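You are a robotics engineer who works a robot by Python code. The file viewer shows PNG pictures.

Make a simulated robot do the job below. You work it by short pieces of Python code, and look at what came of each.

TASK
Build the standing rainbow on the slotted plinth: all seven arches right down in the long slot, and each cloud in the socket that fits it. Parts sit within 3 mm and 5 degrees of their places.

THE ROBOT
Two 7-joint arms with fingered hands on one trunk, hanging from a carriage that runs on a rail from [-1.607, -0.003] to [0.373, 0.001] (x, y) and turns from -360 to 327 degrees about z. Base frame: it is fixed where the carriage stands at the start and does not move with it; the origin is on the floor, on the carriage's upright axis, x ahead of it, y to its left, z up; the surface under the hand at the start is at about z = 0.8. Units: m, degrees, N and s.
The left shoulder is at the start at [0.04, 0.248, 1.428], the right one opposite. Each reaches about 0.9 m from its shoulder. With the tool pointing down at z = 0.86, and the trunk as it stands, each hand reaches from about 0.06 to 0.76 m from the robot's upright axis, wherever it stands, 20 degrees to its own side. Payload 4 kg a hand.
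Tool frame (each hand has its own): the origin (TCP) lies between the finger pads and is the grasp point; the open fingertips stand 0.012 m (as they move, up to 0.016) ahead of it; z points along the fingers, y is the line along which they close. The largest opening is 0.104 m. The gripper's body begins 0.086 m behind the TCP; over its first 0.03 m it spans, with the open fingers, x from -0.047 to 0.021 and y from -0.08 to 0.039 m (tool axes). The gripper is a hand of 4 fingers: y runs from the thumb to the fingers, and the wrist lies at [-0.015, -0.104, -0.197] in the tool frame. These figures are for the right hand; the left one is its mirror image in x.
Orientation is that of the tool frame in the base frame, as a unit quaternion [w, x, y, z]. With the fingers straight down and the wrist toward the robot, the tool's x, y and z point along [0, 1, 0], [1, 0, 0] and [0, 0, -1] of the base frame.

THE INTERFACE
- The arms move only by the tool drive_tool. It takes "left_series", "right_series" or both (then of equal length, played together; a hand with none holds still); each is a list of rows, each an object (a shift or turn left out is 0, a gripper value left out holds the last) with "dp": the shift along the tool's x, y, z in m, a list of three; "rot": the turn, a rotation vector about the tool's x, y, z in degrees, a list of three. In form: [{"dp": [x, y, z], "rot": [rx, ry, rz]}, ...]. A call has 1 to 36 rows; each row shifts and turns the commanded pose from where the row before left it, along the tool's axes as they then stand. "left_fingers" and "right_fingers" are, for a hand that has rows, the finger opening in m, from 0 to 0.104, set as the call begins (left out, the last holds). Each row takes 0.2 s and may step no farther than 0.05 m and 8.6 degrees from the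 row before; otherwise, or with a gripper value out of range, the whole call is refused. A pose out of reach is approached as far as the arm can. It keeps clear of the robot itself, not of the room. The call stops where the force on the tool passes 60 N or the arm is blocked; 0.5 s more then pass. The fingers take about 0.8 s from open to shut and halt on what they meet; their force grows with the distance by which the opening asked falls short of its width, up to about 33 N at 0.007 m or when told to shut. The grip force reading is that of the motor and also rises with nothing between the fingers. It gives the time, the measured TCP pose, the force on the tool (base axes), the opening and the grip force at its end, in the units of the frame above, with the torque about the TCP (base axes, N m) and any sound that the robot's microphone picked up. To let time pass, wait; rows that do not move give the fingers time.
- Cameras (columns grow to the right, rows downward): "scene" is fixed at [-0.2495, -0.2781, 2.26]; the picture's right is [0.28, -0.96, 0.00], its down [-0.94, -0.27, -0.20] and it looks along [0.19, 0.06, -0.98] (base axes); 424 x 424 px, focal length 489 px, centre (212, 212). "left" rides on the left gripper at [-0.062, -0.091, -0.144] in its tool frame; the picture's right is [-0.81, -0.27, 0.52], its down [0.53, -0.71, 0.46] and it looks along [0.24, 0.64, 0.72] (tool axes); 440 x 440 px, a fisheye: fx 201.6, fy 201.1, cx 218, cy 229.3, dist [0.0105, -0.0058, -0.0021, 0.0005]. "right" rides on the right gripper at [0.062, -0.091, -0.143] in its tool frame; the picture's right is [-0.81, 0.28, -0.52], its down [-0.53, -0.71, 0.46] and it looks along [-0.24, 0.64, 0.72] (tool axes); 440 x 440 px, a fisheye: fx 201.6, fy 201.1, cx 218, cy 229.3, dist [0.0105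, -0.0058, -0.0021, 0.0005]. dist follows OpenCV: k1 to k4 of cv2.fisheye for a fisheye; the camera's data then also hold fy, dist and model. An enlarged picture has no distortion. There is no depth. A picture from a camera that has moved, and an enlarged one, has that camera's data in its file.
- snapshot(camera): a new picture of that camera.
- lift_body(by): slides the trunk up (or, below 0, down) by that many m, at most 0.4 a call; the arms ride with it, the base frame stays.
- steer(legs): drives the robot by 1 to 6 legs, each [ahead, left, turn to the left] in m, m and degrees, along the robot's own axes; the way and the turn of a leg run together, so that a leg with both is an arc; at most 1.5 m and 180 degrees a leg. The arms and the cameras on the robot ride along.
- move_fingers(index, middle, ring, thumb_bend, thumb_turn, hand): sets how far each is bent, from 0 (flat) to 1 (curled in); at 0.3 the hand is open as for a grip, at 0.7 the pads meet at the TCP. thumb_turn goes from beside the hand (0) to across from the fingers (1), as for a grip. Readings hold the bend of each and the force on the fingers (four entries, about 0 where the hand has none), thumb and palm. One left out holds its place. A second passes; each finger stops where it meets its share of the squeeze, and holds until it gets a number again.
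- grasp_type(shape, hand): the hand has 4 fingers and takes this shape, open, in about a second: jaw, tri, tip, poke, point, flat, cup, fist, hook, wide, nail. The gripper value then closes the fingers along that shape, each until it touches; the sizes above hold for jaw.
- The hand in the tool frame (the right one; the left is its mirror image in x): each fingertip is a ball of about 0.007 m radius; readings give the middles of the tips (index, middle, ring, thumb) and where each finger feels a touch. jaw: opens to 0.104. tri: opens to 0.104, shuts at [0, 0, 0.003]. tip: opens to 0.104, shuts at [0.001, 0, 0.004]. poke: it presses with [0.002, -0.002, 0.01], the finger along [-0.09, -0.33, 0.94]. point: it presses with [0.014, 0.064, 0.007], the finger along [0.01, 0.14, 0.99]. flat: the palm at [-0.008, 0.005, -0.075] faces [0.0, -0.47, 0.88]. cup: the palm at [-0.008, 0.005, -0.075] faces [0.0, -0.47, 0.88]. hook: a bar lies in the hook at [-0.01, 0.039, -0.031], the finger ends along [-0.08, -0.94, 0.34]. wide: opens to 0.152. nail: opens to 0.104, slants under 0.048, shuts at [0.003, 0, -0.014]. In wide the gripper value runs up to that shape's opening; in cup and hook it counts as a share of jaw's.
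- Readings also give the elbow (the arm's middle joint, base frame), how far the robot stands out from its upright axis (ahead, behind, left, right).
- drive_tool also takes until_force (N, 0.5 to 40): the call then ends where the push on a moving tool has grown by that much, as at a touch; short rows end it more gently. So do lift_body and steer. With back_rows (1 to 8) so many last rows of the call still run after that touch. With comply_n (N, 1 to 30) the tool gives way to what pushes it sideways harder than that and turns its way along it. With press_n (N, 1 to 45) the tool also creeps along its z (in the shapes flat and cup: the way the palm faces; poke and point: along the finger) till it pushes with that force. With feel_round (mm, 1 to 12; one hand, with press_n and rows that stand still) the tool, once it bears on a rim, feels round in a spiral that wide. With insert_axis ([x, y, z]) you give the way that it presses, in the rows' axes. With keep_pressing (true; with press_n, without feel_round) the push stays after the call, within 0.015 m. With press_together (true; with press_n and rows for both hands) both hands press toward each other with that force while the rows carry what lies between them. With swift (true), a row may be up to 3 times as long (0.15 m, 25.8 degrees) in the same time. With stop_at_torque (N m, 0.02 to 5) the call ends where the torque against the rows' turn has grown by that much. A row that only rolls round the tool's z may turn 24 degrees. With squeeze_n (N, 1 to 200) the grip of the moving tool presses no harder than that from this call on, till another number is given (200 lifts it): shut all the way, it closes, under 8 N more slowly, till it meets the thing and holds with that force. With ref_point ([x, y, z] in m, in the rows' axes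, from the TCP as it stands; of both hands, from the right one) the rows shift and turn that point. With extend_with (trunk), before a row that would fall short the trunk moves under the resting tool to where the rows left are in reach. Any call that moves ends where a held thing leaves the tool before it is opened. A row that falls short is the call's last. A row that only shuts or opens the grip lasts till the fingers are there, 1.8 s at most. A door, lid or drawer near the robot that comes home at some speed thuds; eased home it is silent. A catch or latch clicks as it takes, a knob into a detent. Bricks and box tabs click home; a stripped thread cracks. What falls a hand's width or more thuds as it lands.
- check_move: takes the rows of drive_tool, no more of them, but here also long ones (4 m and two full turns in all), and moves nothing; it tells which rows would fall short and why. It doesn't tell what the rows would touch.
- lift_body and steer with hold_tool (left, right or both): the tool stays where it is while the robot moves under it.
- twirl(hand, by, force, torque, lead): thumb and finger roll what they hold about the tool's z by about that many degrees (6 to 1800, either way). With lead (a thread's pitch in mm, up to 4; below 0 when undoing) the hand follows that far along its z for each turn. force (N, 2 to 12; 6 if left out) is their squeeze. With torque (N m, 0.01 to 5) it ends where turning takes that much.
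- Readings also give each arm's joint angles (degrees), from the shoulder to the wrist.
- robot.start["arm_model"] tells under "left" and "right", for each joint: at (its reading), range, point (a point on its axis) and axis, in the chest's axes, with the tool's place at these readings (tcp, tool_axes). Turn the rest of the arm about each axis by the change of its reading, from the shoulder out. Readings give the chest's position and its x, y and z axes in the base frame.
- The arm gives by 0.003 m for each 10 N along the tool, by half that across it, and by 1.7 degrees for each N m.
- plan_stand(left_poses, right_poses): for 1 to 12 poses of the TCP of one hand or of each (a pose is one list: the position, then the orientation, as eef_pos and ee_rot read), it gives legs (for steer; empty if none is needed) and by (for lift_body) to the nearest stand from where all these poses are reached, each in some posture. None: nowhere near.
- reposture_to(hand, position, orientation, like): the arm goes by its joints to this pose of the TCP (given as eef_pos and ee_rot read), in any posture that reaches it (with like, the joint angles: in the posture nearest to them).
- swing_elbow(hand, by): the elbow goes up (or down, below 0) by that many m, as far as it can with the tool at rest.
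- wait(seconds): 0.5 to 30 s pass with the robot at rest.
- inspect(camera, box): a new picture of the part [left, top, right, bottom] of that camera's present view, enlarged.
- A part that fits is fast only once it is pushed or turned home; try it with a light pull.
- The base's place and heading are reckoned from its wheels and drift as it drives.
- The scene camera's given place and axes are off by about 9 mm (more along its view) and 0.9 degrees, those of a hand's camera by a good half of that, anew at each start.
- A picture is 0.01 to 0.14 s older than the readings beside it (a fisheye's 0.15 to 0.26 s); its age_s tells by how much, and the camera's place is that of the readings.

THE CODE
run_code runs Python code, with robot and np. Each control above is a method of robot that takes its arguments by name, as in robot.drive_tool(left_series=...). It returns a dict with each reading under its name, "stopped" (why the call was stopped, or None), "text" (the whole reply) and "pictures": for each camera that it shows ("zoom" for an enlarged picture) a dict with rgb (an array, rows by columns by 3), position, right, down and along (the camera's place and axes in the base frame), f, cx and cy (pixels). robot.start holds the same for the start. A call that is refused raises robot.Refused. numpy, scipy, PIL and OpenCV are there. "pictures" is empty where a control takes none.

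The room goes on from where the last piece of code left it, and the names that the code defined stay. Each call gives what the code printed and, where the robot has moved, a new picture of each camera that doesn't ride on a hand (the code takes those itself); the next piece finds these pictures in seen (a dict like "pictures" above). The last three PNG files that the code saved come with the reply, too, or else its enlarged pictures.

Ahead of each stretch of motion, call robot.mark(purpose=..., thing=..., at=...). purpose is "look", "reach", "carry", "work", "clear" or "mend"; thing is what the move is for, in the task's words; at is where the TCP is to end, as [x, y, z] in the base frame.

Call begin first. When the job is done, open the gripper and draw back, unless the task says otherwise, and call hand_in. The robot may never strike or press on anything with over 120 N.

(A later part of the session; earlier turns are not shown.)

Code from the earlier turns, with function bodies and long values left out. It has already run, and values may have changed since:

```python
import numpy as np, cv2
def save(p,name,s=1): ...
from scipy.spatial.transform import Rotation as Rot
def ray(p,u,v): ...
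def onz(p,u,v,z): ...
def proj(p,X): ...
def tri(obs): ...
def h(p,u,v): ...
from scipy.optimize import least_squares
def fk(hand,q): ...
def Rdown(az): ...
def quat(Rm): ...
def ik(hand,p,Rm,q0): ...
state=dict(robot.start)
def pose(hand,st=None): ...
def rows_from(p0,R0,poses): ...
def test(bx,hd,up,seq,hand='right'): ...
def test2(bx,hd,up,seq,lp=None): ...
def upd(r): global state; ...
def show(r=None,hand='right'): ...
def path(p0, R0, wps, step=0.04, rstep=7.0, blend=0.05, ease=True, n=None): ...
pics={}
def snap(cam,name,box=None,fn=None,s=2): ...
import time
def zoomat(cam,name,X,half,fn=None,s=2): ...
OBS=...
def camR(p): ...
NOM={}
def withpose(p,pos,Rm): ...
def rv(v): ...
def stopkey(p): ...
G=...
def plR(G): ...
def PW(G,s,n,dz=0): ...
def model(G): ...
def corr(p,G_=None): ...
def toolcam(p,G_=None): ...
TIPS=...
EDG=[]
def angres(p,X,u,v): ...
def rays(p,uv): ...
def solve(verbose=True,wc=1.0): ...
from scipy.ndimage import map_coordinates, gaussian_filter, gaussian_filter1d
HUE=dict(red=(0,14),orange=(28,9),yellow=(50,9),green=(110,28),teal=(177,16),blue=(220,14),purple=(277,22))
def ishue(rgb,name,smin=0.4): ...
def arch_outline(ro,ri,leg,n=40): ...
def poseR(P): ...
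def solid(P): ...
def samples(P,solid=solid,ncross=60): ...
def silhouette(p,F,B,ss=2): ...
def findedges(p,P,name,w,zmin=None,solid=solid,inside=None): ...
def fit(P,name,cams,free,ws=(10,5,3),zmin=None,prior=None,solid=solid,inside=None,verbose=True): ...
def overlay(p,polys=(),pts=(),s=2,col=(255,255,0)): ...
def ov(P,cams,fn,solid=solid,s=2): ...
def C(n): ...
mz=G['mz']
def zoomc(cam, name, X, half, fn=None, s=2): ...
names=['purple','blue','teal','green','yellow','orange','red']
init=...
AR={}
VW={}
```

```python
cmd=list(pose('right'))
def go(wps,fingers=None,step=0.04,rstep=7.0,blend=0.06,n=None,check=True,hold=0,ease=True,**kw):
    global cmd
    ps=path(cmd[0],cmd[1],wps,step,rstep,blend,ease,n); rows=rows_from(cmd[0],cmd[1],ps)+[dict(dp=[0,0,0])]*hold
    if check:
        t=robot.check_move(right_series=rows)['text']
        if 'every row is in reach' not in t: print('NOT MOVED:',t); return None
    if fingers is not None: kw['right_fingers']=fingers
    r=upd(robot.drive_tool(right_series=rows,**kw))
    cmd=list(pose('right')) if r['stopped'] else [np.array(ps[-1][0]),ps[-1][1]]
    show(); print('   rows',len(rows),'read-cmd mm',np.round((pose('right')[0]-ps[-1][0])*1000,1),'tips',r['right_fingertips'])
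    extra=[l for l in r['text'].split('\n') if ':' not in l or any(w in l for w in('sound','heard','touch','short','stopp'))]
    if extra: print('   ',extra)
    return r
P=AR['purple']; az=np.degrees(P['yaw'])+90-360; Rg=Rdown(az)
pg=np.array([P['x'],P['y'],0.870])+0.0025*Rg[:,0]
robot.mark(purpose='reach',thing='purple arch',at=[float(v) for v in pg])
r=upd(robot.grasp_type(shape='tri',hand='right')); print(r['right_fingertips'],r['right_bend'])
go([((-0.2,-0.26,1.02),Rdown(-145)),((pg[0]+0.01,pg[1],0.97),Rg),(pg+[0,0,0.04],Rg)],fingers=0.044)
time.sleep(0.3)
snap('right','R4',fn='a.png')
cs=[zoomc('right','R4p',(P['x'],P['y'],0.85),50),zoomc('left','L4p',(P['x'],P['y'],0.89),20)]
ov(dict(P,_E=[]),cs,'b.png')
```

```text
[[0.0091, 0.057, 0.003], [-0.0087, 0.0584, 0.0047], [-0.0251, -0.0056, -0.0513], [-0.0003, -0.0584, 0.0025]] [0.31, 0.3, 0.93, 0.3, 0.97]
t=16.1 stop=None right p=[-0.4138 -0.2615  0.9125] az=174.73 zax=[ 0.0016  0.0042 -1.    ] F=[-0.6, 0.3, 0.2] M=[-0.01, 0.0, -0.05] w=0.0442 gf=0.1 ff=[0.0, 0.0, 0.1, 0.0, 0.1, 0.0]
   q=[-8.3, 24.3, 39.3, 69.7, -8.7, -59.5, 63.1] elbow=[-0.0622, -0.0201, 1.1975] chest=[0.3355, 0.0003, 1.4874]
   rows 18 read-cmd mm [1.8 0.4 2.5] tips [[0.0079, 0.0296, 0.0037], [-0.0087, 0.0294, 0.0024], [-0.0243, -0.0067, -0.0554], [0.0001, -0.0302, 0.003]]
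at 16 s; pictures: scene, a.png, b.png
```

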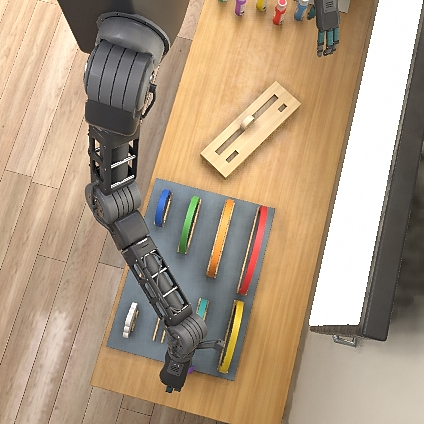

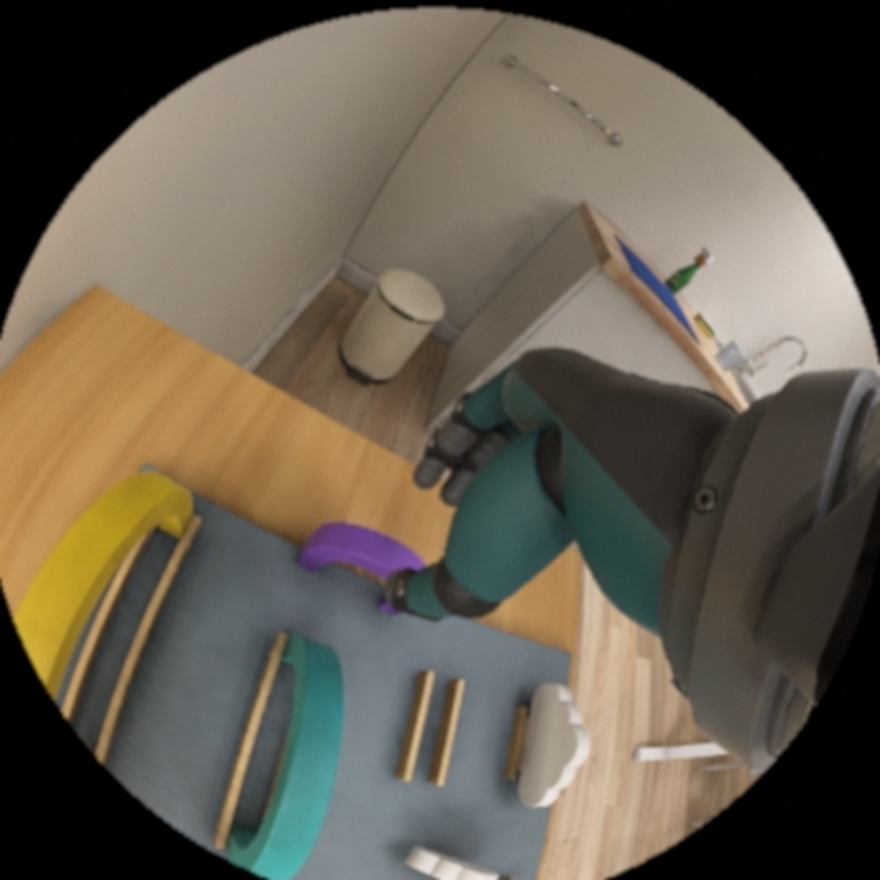

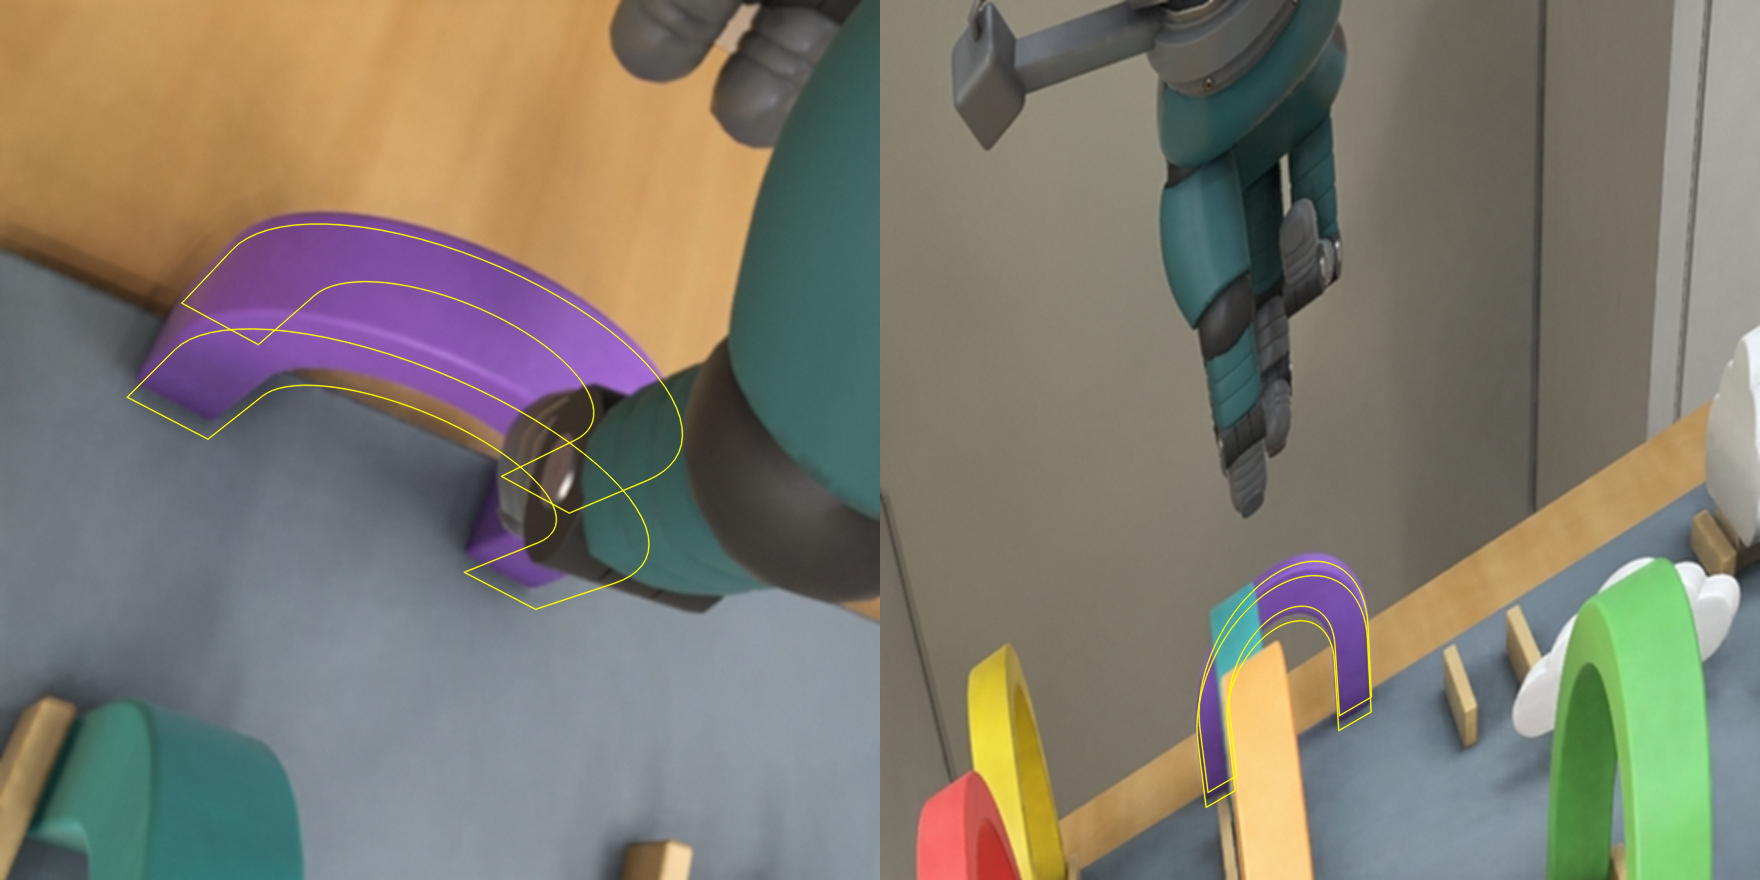

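```python
M=model(G)
a=zoomc('right','R4a',M['mNW'],25); b=zoomc('right','R4b',M['mSW'],25)
c=snap('right','R4tip',[195,212,245,262])
tips=np.array(state['right_fingertips']); tc=toolcam(c)
circ=lambda X,cam,r: (lambda d,a1:[X+r*(np.cos(t)*a1+np.sin(t)*np.cross(d,a1)) for t in np.linspace(0,2*np.pi,30)])(*(lambda d:(d,np.cross(d,[0,0,1])/np.linalg.norm(np.cross(d,[0,0,1]))))((X-cam['position'])/np.linalg.norm(X-cam['position'])))
save(np.hstack([overlay(a,pts=proj(a,M['mNW'])),overlay(b,pts=proj(b,M['mSW']))]),'a.png')
save(overlay(tc,[np.array(circ(X,tc,0.007)) for X in tips[:2]]),'b.png')
P4=fit(dict(AR['purple'],x=-0.4183),'purple',cs[:1],['x','y','yaw'],ws=(12,6,3))
P5=fit(P4,'purple',cs[:1],['x','y','z','yaw','roll','th','ri','leg'],ws=(5,3,3))
ov(P5,cs[:1],'c.png')
print(state['right_eef_pos'],pics['R4']['position'],pose('right')[1].T@(pics['R4']['position']-pose('right')[0]))
```

```text
purple x=-417.1±0.2 y=-259.6±0.3 yaw=82.80±0.56 n [60] med 0.62
purple x=-419.2±1.3 y=-258.9±0.8 z=801.6±3.1 yaw=84.67±0.38 roll=-0.28±0.85 th=17.5±0.5 ri=24.7±0.4 leg=26.5±1.9 n [66] med 0.07
[-0.4138, -0.2615, 0.9125] [-0.332  -0.3341  1.0537] [ 0.0642 -0.0883 -0.1414]
at 16 s; pictures: a.png, b.png, c.png
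```

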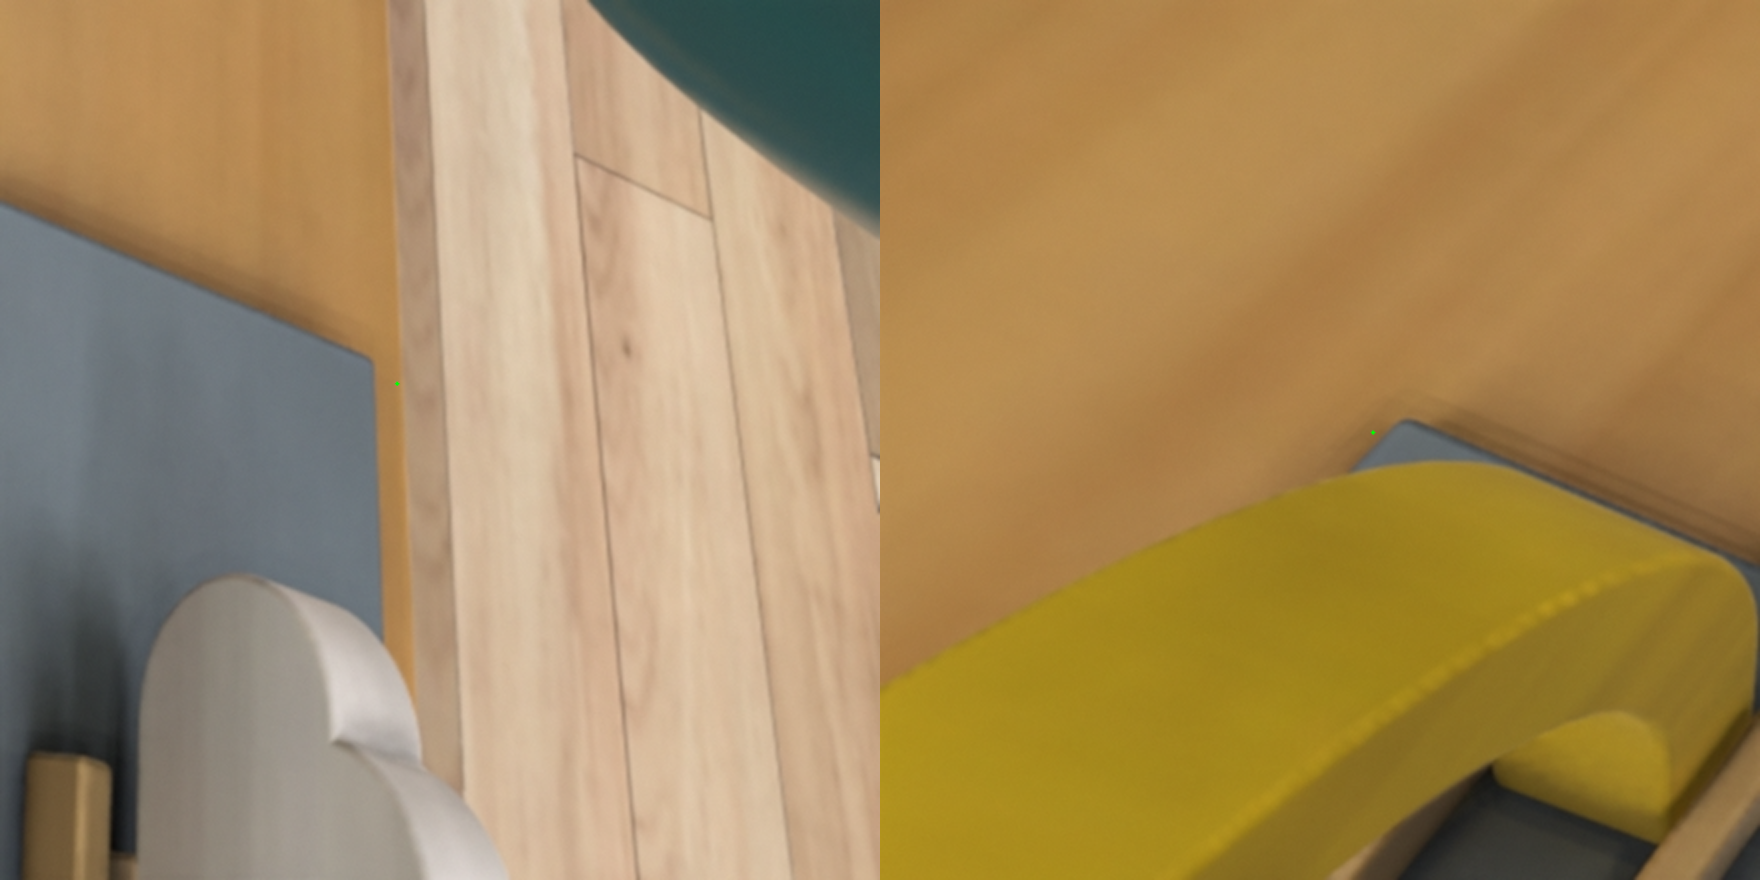

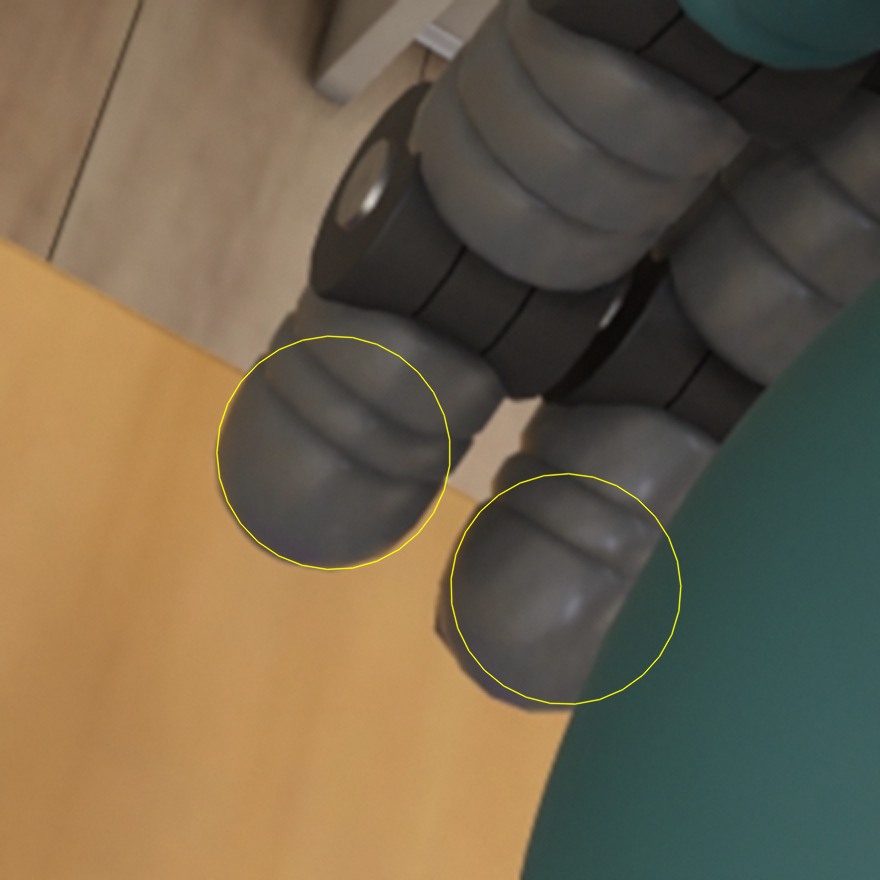

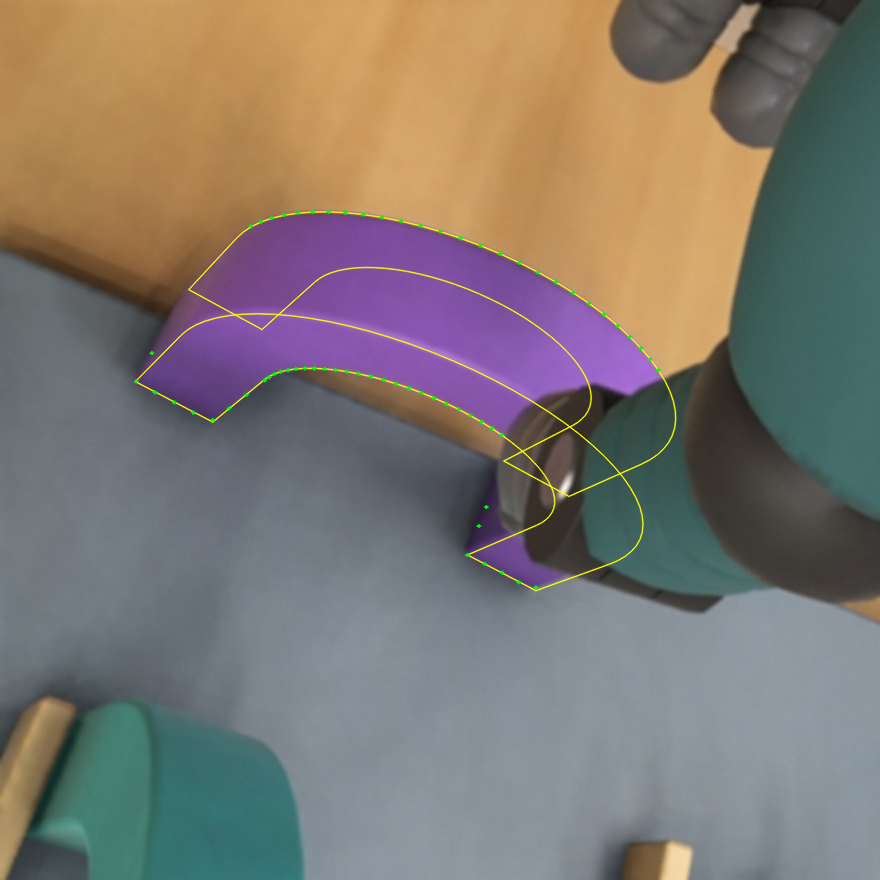

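```python
r=robot.snapshot(camera='left'); print(r.keys()); print(r['text'])
pl=r['pictures']['left']; print(pl['position'],pics['L3']['position'],np.degrees(Rot.from_matrix(camR(pl)@camR(pics['L3']).T).as_rotvec()))
print(state['left_eef_pos'],state['left_joint angles'],state['chest axes'],state['chest position'])
zoomat('left','L4a',(0.43,-0.335,0.825),42); zoomat('left','L4b',(0.24,-0.21,0.825),37)
for a_,b_ in(('L3a','L4a'),('L3b','L4b')):
    A_,B_=pics[a_],pics[b_]; print(A_['f'],B_['f'],A_['cx'],B_['cx'],A_['cy'],B_['cy'],cv2.phaseCorrelate(np.float32(A_['rgb'].mean(2)),np.float32(B_['rgb'].mean(2)),cv2.createHanningWindow((440,440),cv2.CV_32F)))
OBS['R4a']=dict(mNW=(374,360)); OBS['R4b']=dict(mSW=(1408-880,417))
TIPS+=[('R4tip',tips[0].tolist(),(332,453)),('R4tip',tips[1].tolist(),(553,597))]
solve()
print({k:round(v*1000,2) for k,v in G.items() if '@' in k})
```

```text
dict_keys(['stopped', 'text', 'taken', 'pictures'])
taken
[ 0.6225 -0.2907  1.1463] [ 0.622  -0.2905  1.1462] [-0.0229 -0.0285  0.0016]
[0.5742, -0.3903, 1.0005] [13.4, 65.9, -50.7, 111.2, 71.5, -34.6, -30.1] [[-0.0016, -1.0, 0.0001], [1.0, -0.0016, 0.0], [0.0, 0.0001, 1.0]] [0.3355, 0.0003, 1.4874]
810.0 810.0 -196.9 -196.9 270.9 270.9 ((-0.037048182708048216, 1.530529832725847), 0.8872714651602286)
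510.6 507.6 -269.3 -268.0 553.8 556.5 ((-0.9072157069875004, 4.9440231979204725), 0.8150090550552179)
cost 28.537048562936334 241
px=326.9±1.0, py=-267.7±1.1, pyaw=-523.7±2.3, pz=831.0±1.4, tz=799.6±1.8, hl=169.5±0.4, n1=36.7±0.2, n2=-72.8±0.3, sl=133.5±0.3, sw=9.4±0.1, ks=118.0±0.3, kl=14.4±0.2, kn=-40.1±0.2, kw=7.3±0.1, Ks=-107.8±0.3, Kl=22.3±0.1, Kn=-39.8±0.2, Kw=7.3±0.1, mx=-165.0±0.9, my=-227.2±0.8, myaw=1.0±2.2, mlx=260.2±0.5, mly=189.5±0.5, mz=803.2±1.6, bx=-3.5±1.7, by=-2.5±1.4, byaw=1.0±2.2, right0=4.9±0.7, right1=2.0±0.7, right2=-0.4±1.3, right3=4.4±2.4, right4=4.7±2.3, right5=-1.7±2.0, left0=-0.2±1.1, left1=2.3±1.1, left2=-1.3±2.1, left3=-4.9±3.2, left4=7.1±3.3, left5=0.9±2.4, scene0=1.0±6.5, scene1=6.4±6.8, scene2=-6.4±2.6, scene3=-5.2±4.4, scene4=22.1±4.3, scene5=17.0±2.2
yaw -30.00523166854407
[('R3pl', 'D0', [-1.8, 0.0])]
{'left@11.2_0': np.float64(0.29), 'left@11.2_1': np.float64(-0.23), 'left@11.2_2': np.float64(-0.31), 'left@11.2_3': np.float64(-0.14), 'left@11.2_4': np.float64(-1.67), 'left@11.2_5': np.float64(-0.14), 'right@11.2_0': np.float64(-0.47), 'right@11.2_1': np.float64(0.41), 'right@11.2_2': np.float64(-1.08), 'right@11.2_3': np.float64(0.24), 'right@11.2_4': np.float64(-0.43), 'right@11.2_5': np.float64(-0.38), 'right@5.0_0': np.float64(-0.0), 'right@5.0_1': np.float64(-0.2), 'right@5.0_2': np.float64(-0.14), 'right@5.0_3': np.float64(-0.4), 'right@5.0_4': np.float64(0.02), 'right@5.0_5': np.float64(-1.23), 'right@0_0': np.float64(0.08), 'right@0_1': np.float64(0.14), 'right@0_2': np.float64(0.02), 'right@0_3': np.float64(0.6), 'right@0_4': np.float64(-0.15), 'right@0_5': np.float64(0.41), 'left@5.0_0': np.float64(-0.14), 'left@5.0_1': np.float64(-0.01), 'left@5.0_2': np.float64(0.33), 'left@5.0_3': np.float64(-0.71), 'left@5.0_4': np.float64(0.5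), 'left@5.0_5': np.float64(0.24), 'right@16.1_0': np.float64(0.23), 'right@16.1_1': np.float64(-0.06), 'right@16.1_2': np.float64(2.11), 'right@16.1_3': np.float64(1.37), 'right@16.1_4': np.float64(0.04), 'right@16.1_5': np.float64(0.79)}
at 16 s; pictures: 149_zoom.png, 151_zoom.png
```

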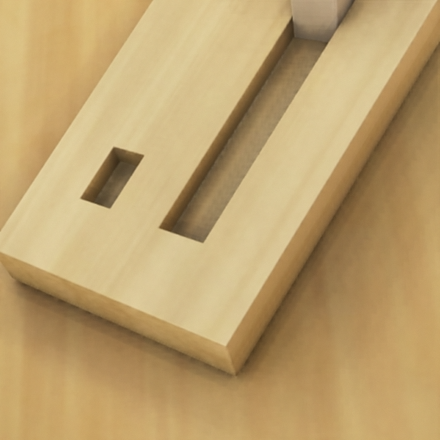

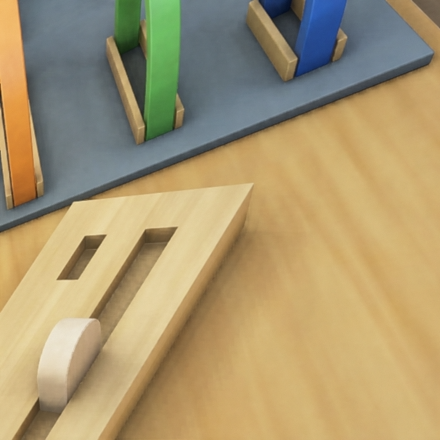

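```python
def tooltrue(pc):
    # pose of the tool in the frame of the (corrected) picture pc
    tc=toolcam(pc); Rc=np.c_[pc['right'],pc['down'],pc['along']]; Rm=np.c_[tc['right'],tc['down'],tc['along']]
    Rt=Rc@Rm.T; return np.array(pc['position'])-Rt@tc['position'],Rt
def azof(Rm): return np.degrees(np.arctan2(Rm[1,1],Rm[0,1]))
mz=G['mz']
c4=C('R4p')
P4=fit(dict(P5,z=mz,roll=0.,x=-0.4185),'purple',[c4],['x','y','yaw','ro','ri','leg','th'],ws=(6,3,3))
pt,Rt=tooltrue(c4); print(pt,azof(Rt),Rt[:,2],'cmd',cmd[0],azof(cmd[1]))
P3=fit(dict(P4),'purple',[C('purpleS'),C('purpleR'),C('purpleL'),c4],['x','y','yaw','ro','ri','leg','th'],ws=(6,3,3))
for Q in(P4,P3):
    crown=np.array([Q['x'],Q['y'],Q['z']+Q['leg']+(Q['ro']+Q['ri'])/2]); print(crown,Rt.T@(crown-pt))
```

```text
purple x=-419.0±0.3 y=-258.2±0.3 yaw=84.66±0.45 ro=38.9±0.5 ri=24.8±0.3 leg=27.0±0.8 th=17.6±0.4 n [65] med 0.09
[-0.4164 -0.2633  0.913 ] 174.7655828286516 [ 0.0026  0.0057 -1.    ] cmd [-0.4156 -0.2619  0.91  ] 174.61319524682278
purple x=-418.5±0.1 y=-258.6±0.1 yaw=84.45±0.25 ro=38.9±0.2 ri=24.4±0.2 leg=28.2±0.2 th=17.3±0.2 n [106, 90, 109, 65] med 0.25
[-0.419  -0.2582  0.8621] [-0.0045  0.0032  0.0509]
[-0.4185 -0.2586  0.863 ] [-0.0042  0.0027  0.05  ]
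at 16 s; pictures: none, as the robot has not moved
```

```python
d=Rt@np.array([-0.0043,0.003,0.0475]); tgt=cmd[0]+d
robot.mark(purpose='reach',thing='purple arch',at=[float(v) for v in tgt])
go([(tgt+[0,0,0.025],cmd[1]),(tgt,cmd[1])],step=0.016,blend=0.012,fingers=0.034)
time.sleep(0.3)
c5=zoomc('right','R5p',(P4['x'],P4['y'],0.85),55)
P5=fit(P4,'purple',[c5],['x','y','z','yaw'],ws=(12,6,3))
pt,Rt=tooltrue(c5); Q=P5
crown=np.array([Q['x'],Q['y'],Q['z']+Q['leg']+(Q['ro']+Q['ri'])/2]); rel=Rt.T@(crown-pt); print(crown,rel,azof(Rt))
ov(P5,[c5],'a.png')
```

```text
t=17.7 stop=None right p=[-0.4172 -0.2569  0.8647] az=174.89 zax=[ 0.0031  0.0055 -1.    ] F=[-0.1, 0.4, -0.4] M=[-0.02, 0.04, 0.0] w=0.0338 gf=0.0 ff=[0.0, 0.0, 0.0, 0.1, 0.0, 0.0]
   q=[-4.5, 25.1, 37.6, 57.6, -11.7, -50.8, 65.9] elbow=[-0.0683, -0.0395, 1.1999] chest=[0.3355, 0.0003, 1.4874]
   rows 6 read-cmd mm [0.8 0.2 2.2] tips [[0.0093, 0.0239, 0.0044], [-0.0087, 0.0244, 0.0041], [-0.0243, -0.0067, -0.0554], [0.0008, -0.024, 0.0027]]
purple x=-418.6±0.6 y=-258.2±0.3 z=805.4±1.1 yaw=85.12±0.71 n [52] med 0.21
[-0.4186 -0.2582  0.8643] [ 0.     -0.0006 -0.    ] 174.75929707265612
at 18 s; pictures: scene, a.png
```

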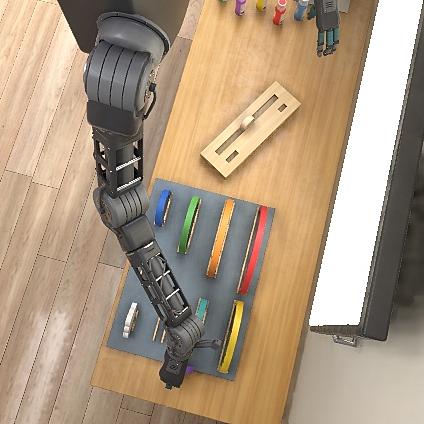

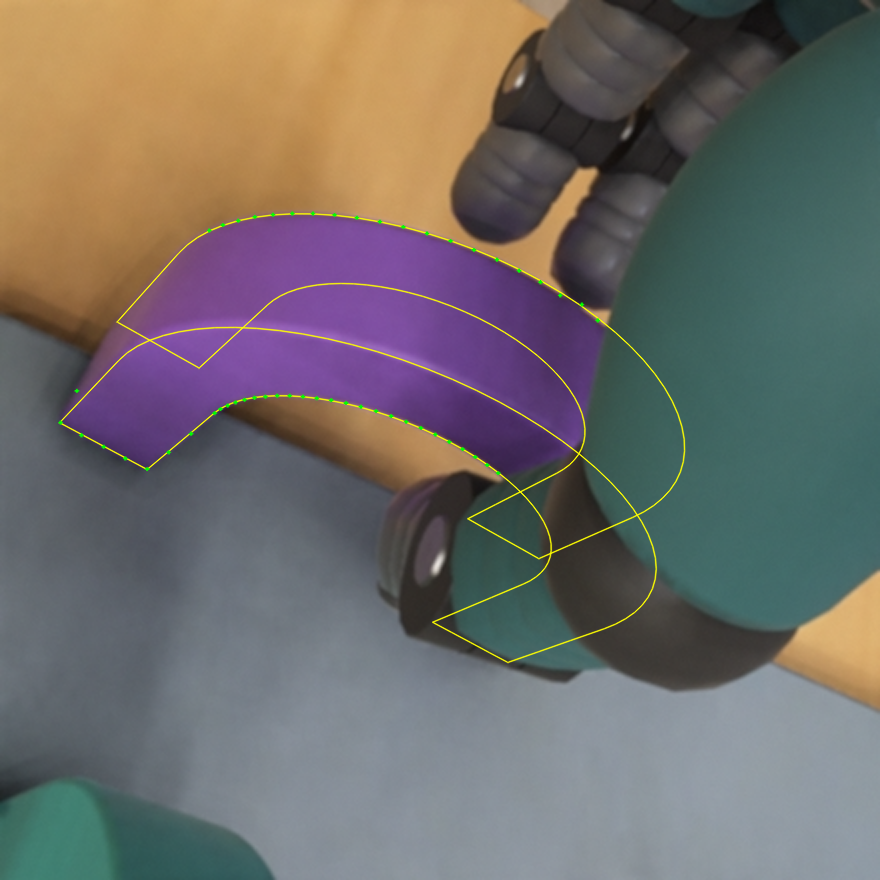

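```python
def grip(w=0.0,sq=None,nrows=1):
    kw={} if sq is None else dict(squeeze_n=sq)
    r=upd(robot.drive_tool(right_series=[dict(dp=[0,0,0])]*nrows,right_fingers=w,**kw)); show(); print('   tips',r['right_fingertips'],[l for l in r['text'].split('\n') if 'touch' in l or 'sound' in l or 'heard' in l]); return r
r=grip(0.0,16)
time.sleep(0.3)
c6=zoomc('right','R6p',(P4['x'],P4['y'],0.85),55)
P6=fit(P5,'purple',[c6],['x','y','z','yaw','roll','pitch'],ws=(12,6,3))
ov(P6,[c6],'a.png'); print(r['text'])
```

```text
t=19.2 stop=None right p=[-0.4171 -0.2569  0.8648] az=174.89 zax=[ 0.0031  0.0055 -1.    ] F=[0.2, 0.9, -0.4] M=[-0.02, 0.02, 0.0] w=0.0109 gf=15.8 ff=[8.3, 7.0, 0.1, 0.0, 15.2, 0.1]
   q=[-4.5, 25.1, 37.6, 57.6, -11.7, -50.8, 65.9] elbow=[-0.0683, -0.0395, 1.1999] chest=[0.3355, 0.0004, 1.4874]
   tips [[0.0103, 0.0118, 0.0041], [-0.0088, 0.0125, 0.0039], [-0.0256, -0.0079, -0.0594], [-0.0011, -0.0148, 0.0032]] ['right_touch: [[0.0093, 0.0078, 0.0048], [-0.009, 0.0084, 0.003], -, [-0.0008, -0.0096, 0.0032]]']
purple x=-418.7±0.4 y=-256.5±0.4 z=806.0±0.9 yaw=87.49±0.33 roll=-2.46±0.38 pitch=-0.20±0.59 n [56] med 0.2
time_s: 19.2
left_eef_pos: [0.5742, -0.3901, 1.0004]
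left_ee_rot: [0.001, 0.866, -0.499, 0.001]
left_force: [0.3, -0.1, 0.1]
left_mean force: [0.0, -0.04, 0.07]
left_moment: [0.0, -0.03, 0.02]
left_gripper_width: 0.1035
left_grasp_force: 0.1
left_shape: jaw
left_bend: [0.3, 0.3, 0.3, 0.3, 0.97]
left_finger forces: [0.0, 0.0, 0.0, 0.1, 0.0, 0.0]
left_fingertips: [[-0.0058, 0.0575, 0.0031], [0.0106, 0.059, 0.0046], [0.0283, 0.0598, -0.0001], [-0.0009, -0.06, 0.0018]]
left_joint angles: [13.4, 65.9, -50.7, 111.2, 71.5, -34.6, -30.1]
left_elbow: [0.8703, -0.0938, 1.3408]
right_eef_pos: [-0.4171, -0.2569, 0.8648]
right_ee_rot: [0.003, -0.675, 0.738, 0.001]
right_force: [0.2, 0.9, -0.4]
right_mean force: [-0.16, 0.12, -0.02]
right_moment: [-0.02, 0.02, 0.0]
right_gripper_width: 0.0109
right_grasp_force: 15.8
right_shape: tri
right_bend: [0.65, 0.66, 0.98, 0.65, 1.0]
right_finger forces: [8.3, 7.0, 0.1, 0.0, 15.2, 0.1]
right_fingertips: [[0.0103, 0.0118, 0.0041], [-0.0088, 0.0125, 0.0039], [-0.0256, -0.0079, -0.0594], [-0.0011, -0.0148, 0.0032]]
right_touch: [[0.0093, 0.0078, 0.0048], [-0.009, 0.0084, 0.003], -, [-0.0008, -0.0096, 0.0032]]
right_joint angles: [-4.5, 25.1, 37.6, 57.6, -11.7, -50.8, 65.9]
right_elbow: [-0.0683, -0.0395, 1.1999]
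right joints allow a turn about the tool's z of: [50.0, -50.0]
trunk travel left (down, up): [-0.61, 0.153]
robot x, y, heading: [0.3375, 0.0023, -90.1]
stands out: [0.456, 0.094, 0.614, 0.806]
chest position: [0.3355, 0.0004, 1.4874]
chest axes: [[-0.0016, -1.0, 0.0], [1.0, -0.0016, 0.0], [0.0, 0.0, 1.0]]
at 19 s; pictures: scene, a.png
```

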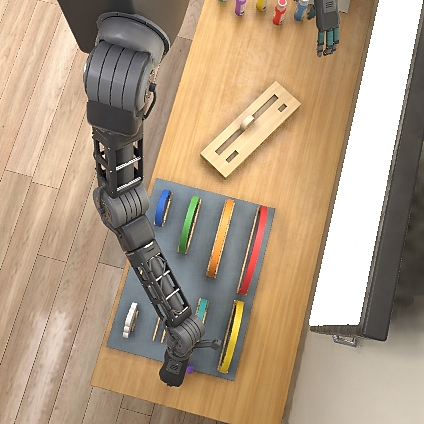

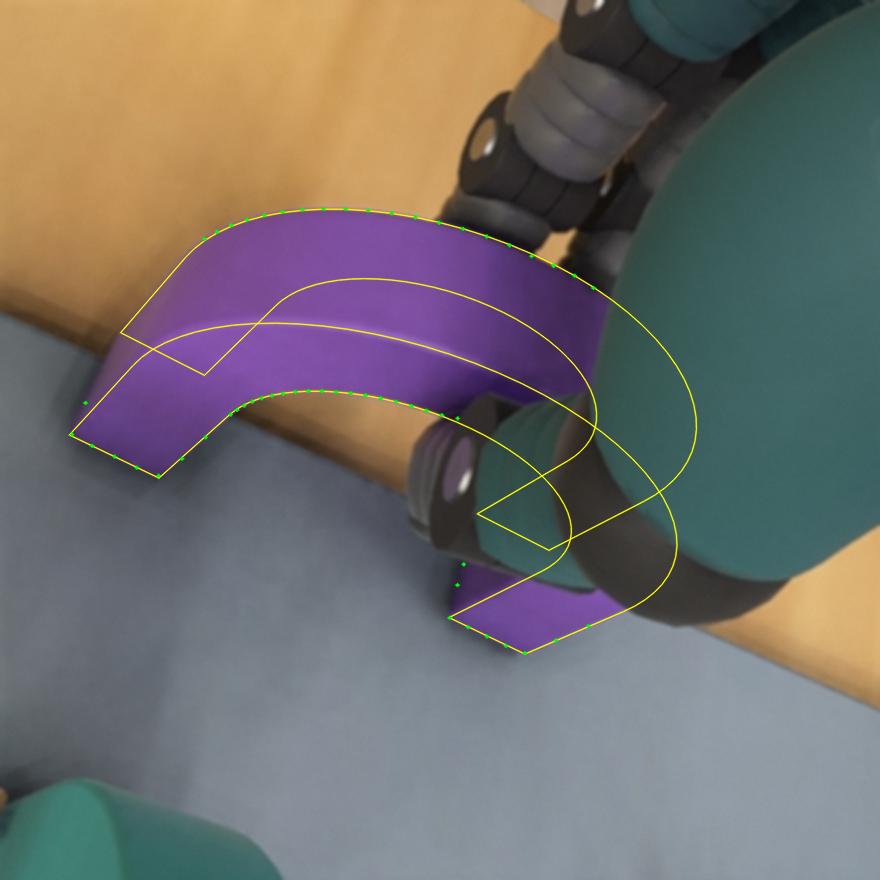

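```python
def Pset(P,pos,Rm):
    Q={k:v for k,v in P.items() if k!='_E'}; Q['x'],Q['y'],Q['z']=pos
    Q['yaw'],Q['roll'],Q['pitch']=Rot.from_matrix(Rm).as_euler('ZXY'); return Q
def Ppose(P): return np.array([P['x'],P['y'],P['z']]),poseR(P)
def inhand(P,pc):
    pt,Rt=tooltrue(pc); p,Rm=Ppose(P)
    if (Rt.T@Rm)[0,0]<0: Rm=Rm@rv([0,0,np.pi])
    return Rt.T@(p-pt),Rt.T@Rm
def toolfor(H,p,Rm):
    Rt=Rm@H[1].T; return p-Rt@H[0],Rt
DIM={n:dict(ro=0.0389+0.01555*k,ri=0.0245+0.01555*k,leg=0.0282,th=0.0174) for k,n in enumerate(names)}
P6=fit(dict(P6,**DIM['purple']),'purple',[c6],['x','y','z','yaw','roll','pitch'],ws=(5,3))
H=inhand(P6,c6); print(H[0],np.degrees(Rot.from_matrix(rv([np.pi,0,0]).T@H[1]).as_rotvec()))
ph,Rh=toolfor(H,PW(G,0,0,0.03),plR(G)); print(ph,azof(Rh),Rh[:,2])
robot.mark(purpose='carry',thing='purple arch',at=[float(v) for v in ph-[0,0,0.044]])
p0=cmd[0]
go([(p0+[0,0,0.08],cmd[1]),((-0.25,-0.265,1.04),Rdown(-165)),((0.1,-0.275,1.04),Rdown(-128)),(ph+[0,0,0.08],Rh),(ph,Rh)],step=0.04)
time.sleep(0.4)
snap('right','R7',fn='a.png'); snap('left','L7',fn='b.png')
```

```text
purple x=-418.9±0.3 y=-256.3±0.4 z=805.2±0.8 yaw=87.23±0.30 roll=-1.92±0.35 pitch=-0.69±0.73 n [56] med 0.13
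[-0.0013  0.0001  0.059 ] [1.8599 0.3793 2.4897]
[ 0.3287 -0.2665  0.92  ] -122.50195001219258 [-0.0112 -0.0312 -0.9995]
t=24.9 stop=None right p=[ 0.3296 -0.2653  0.9229] az=-122.53 zax=[-0.0095 -0.0326 -0.9994] F=[0.2, 0.1, -0.9] M=[-0.04, 0.0, 0.02] w=0.0108 gf=15.9 ff=[8.7, 7.3, 0.0, 0.0, 16.0, 0.0]
   q=[-19.2, 2.2, -51.2, 99.1, -52.6, -81.9, 88.4] elbow=[0.1002, 0.048, 1.1727] chest=[0.3359, 0.0001, 1.4873]
   rows 26 read-cmd mm [0.9 1.2 2.9] tips [[0.009, 0.013, 0.0039], [-0.0085, 0.0121, 0.0037], [-0.0256, -0.0046, -0.066], [-0.0002, -0.0154, 0.0031]]
    ['right_touch: [[0.0084, 0.0077, 0.0045], [-0.0085, 0.0071, 0.0038], -, [0.0002, -0.0097, 0.003]]']
at 25 s; pictures: scene, a.png, b.png
```

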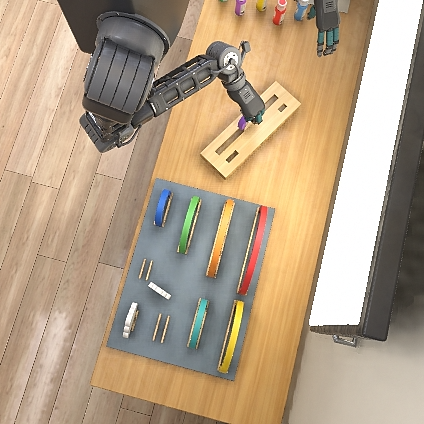

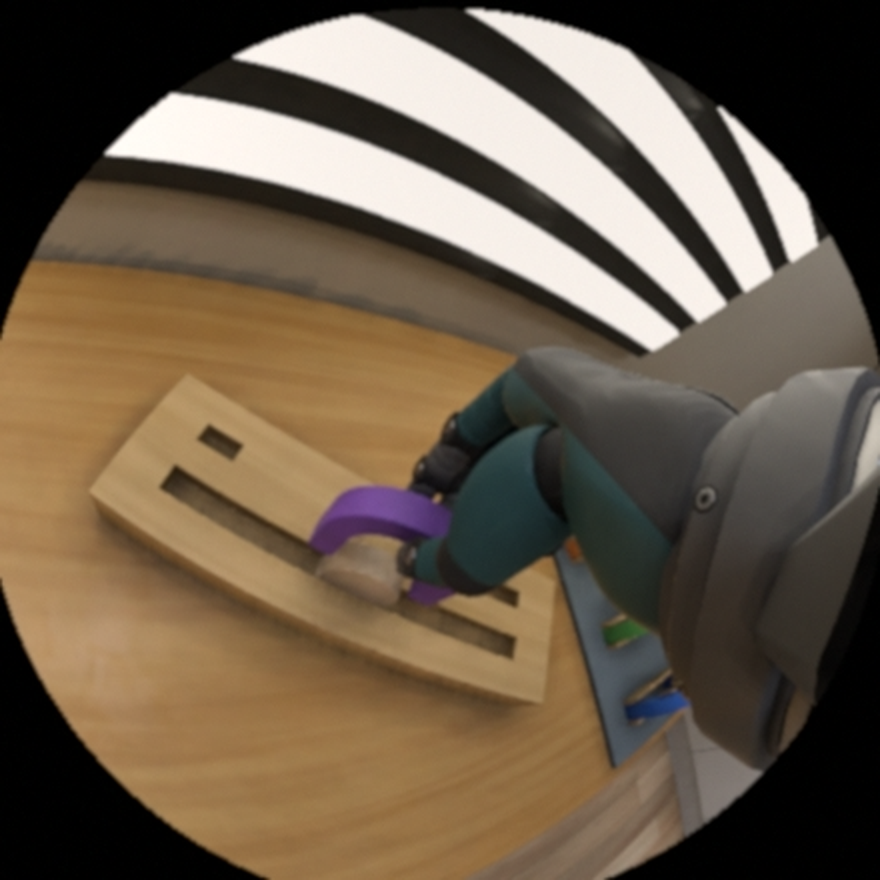

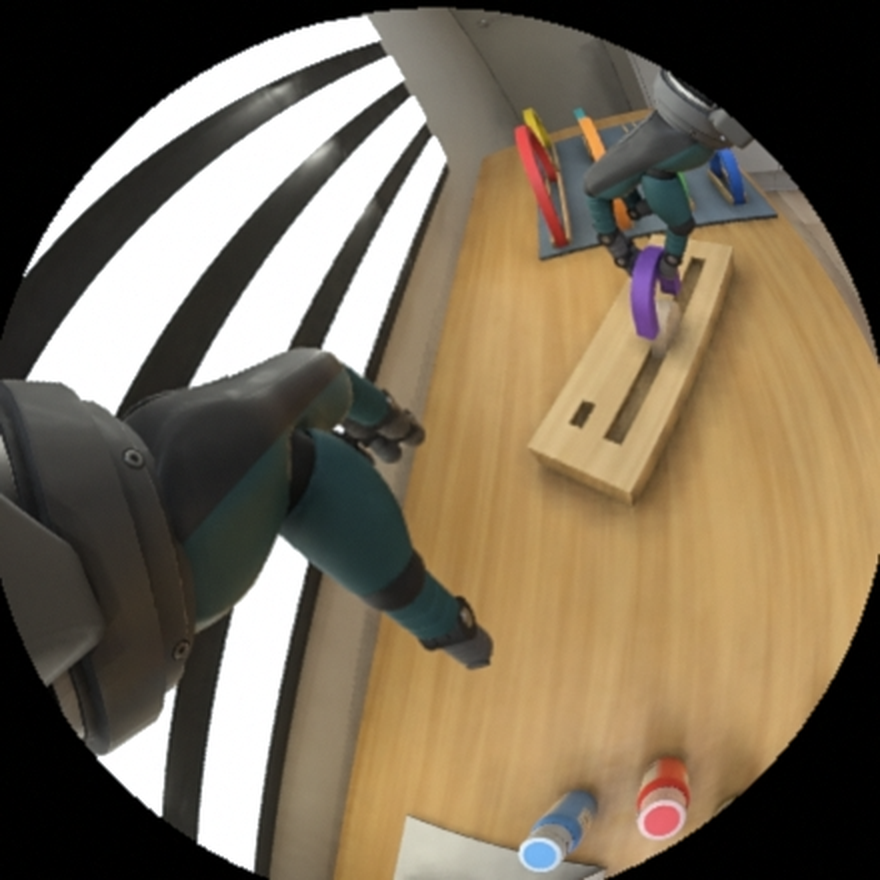

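```python
SEG=[(p+a,p+b) for p in('','s','k','K') for a,b in(('A','B'),('B','C'),('C','D'),('D','A'))]
def iswood(rgb):
    hsv=cv2.cvtColor(np.float32(rgb).reshape(-1,1,3)/255,cv2.COLOR_RGB2HSV).reshape(-1,3)
    return (hsv[:,0]>22)&(hsv[:,0]<58)&(hsv[:,1]>0.15)&(hsv[:,1]<0.62)&(hsv[:,2]>0.45)
def pledges(p,w,segs=None,skip=None):
    M=model(G); im=p.setdefault('_im',gaussian_filter(np.float32(p['rgb']),(0.7,0.7,0))); H_=im.shape[0]; out=[]; d=np.arange(-w-4,w+4.01,0.25)
    for a,b in segs or SEG:
        A_,B_=M[a],M[b]; ln=np.linalg.norm(B_-A_); ts=np.linspace(0.002/ln,1-0.002/ln,max(4,int(ln/0.003))); X=A_+ts[:,None]*(B_-A_)
        if ((X-p['position'])@p['along']).min()<0.02: continue
        pre=a[:-1]; cen=np.mean([M[pre+k] for k in 'ABCD'],0); e=(B_-A_)/ln; o=np.cross(e,[0,0,1]); o*=np.sign(o@(A_-cen))*(1 if pre=='' else -1)  # away from the top face
        uv=proj(p,X); t=proj(p,X+e*1e-4)-uv; t/=np.linalg.norm(t,axis=1)[:,None]; nr=np.c_[-t[:,1],t[:,0]]; nr*=np.sign(((proj(p,X+o*1e-4)-uv)*nr).sum(1))[:,None]
        ok=(uv.min(1)>w+7)&(uv.max(1)<H_-w-7)
        if skip is not None: ok&=~skip(p,X,a,b)
        pts=[];offs=[];tt=[]
        for i in np.where(ok)[0]:
            q=uv[i]+d[:,None]*nr[i]; pr=np.mean([np.stack([map_coordinates(im[...,c],[q[:,1]+k*t[i,1],q[:,0]+k*t[i,0]],order=1) for c in range(3)],1) for k in(-2,-1,0,1,2)],0)
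            g=gaussian_filter1d(pr,3,axis=0,order=1); gr=np.linalg.norm(g,axis=1); ins=iswood(pr)
            c=[j for j in range(15,len(d)-15) if gr[j]>=gr[j-1] and gr[j]>gr[j+1] and gr[j]>1.0 and ins[j-14] and g[j].sum()<0]
            if not c: continue
            gm=max(gr[j] for j in c); j=[j for j in c if gr[j]>0.45*gm][0]; ee=0.5*(gr[j-1]-gr[j+1])/(gr[j-1]-2*gr[j]+gr[j+1])
            pts.append(uv[i]+(d[j]+0.25*ee)*nr[i]); offs.append(d[j]+0.25*ee); tt.append(ts[i])
        if len(pts)>=3:
            offs=np.array(offs); tt=np.array(tt); sl_=np.median([(offs[i]-offs[j])/(tt[i]-tt[j]) for i in range(len(tt)) for j in range(i)]); r_=offs-sl_*tt; k=np.abs(r_-np.median(r_))<0.5
            if k.sum()>=3: out.append((a,b,np.array(pts)[k]))
    return out
def hubskip(p,X,a,b):
    s=(X-PW(G,0,0))@plR(G)[:,0]; return (np.abs(s)<0.045) if a[0]=='s' else np.zeros(len(X),bool)
def register(cs,ws=(10,4,2.5),st=0.002,sr=0.3,skip=hubskip,segs=None,verbose=True):
    # rigid correction of pictures taken from one camera pose
    c0=cs[0]; pos0=np.array(c0['position']); R0=np.c_[c0['right'],c0['down'],c0['along']]; x=np.zeros(6); M=model(G)
    mk=lambda x:[withpose(c,pos0+x[:3],rv(x[3:])@R0) for c in cs]
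    for c in cs: c.setdefault('_im',gaussian_filter(np.float32(c['rgb']),(0.7,0.7,0)))
    for w in ws:
        E=[pledges(c,w,segs,skip) for c in mk(x)]
        def res(x):
            out=[]
            for c,Ee in zip(mk(x),E):
                for a,b,uv in Ee:
                    ab=proj(c,np.array([M[a],M[b]])); t=ab[1]-ab[0]; t/=np.linalg.norm(t); out+=list((uv-ab[0])@np.array([-t[1],t[0]]))
            return np.r_[out,x[:3]/st,x[3:]/np.radians(sr)]
        s=least_squares(res,x,x_scale=0.001,loss='soft_l1' if w>3 else 'cauchy',f_scale=0.5); x=s.x
    if verbose: print('reg',c0['cam'],np.round(x[:3]*1000,1),np.round(np.degrees(x[3:]),2),'n',len(s.fun),'med',np.round(np.median(np.abs(s.fun)),2))
    out=mk(x)
    for c,Ee in zip(out,E): c['_pe']=Ee
    return out,x
def plpolys():
    M=model(G); return [np.array([M[p+k] for k in 'ABCD']) for p in('','s','k','K')]
t0=time.time()
nr_=[f'R7z{i}' for i in range(4)]; nl_=[f'L7z{i}' for i in range(3)]
cr=[zoomc('right',n,PW(G,s,-0.018),hf) for n,s,hf in zip(nr_,(-0.125,-0.01,0.06,0.135),(45,50,45,45))]
cl=[zoomc('left',n,PW(G,s,-0.018,dz),hf) for n,s,dz,hf in zip(nl_,(-0.11,0.0,0.12),(0,0.04,0),(30,37,42))]
cr,xr=register(cr); cl,xl=register(cl)
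def ovp(cs,fn,P=None,s=1.4,solid=solid):
    ims=[overlay(c,plpolys()+(list(solid(P)) if P else []),[u for a,b,uv in c.get('_pe',[]) for u in uv]+([u for q,i,uv,nr in P.get('_E',[]) if q is c for u in uv] if P else []),s) for c in cs]
    H_=max(i.shape[0] for i in ims); save(np.hstack([np.pad(i,((0,H_-i.shape[0]),(0,0),(0,0))) for i in ims]),fn)
ovp(cr[:2],'a.png',s=2); ovp(cr[2:],'b.png',s=2); ovp(cl,'c.png'); print(time.time()-t0)
```

```text
reg right [-0.1 -0.7 -2. ] [-0.01  0.19 -0.09] n 549 med 0.22
reg left [-2.4 -1.2 -1.5] [ 0.12 -0.11 -0.06] n 583 med 0.17
15.344607830047607
at 25 s; pictures: a.png, b.png, c.png
```

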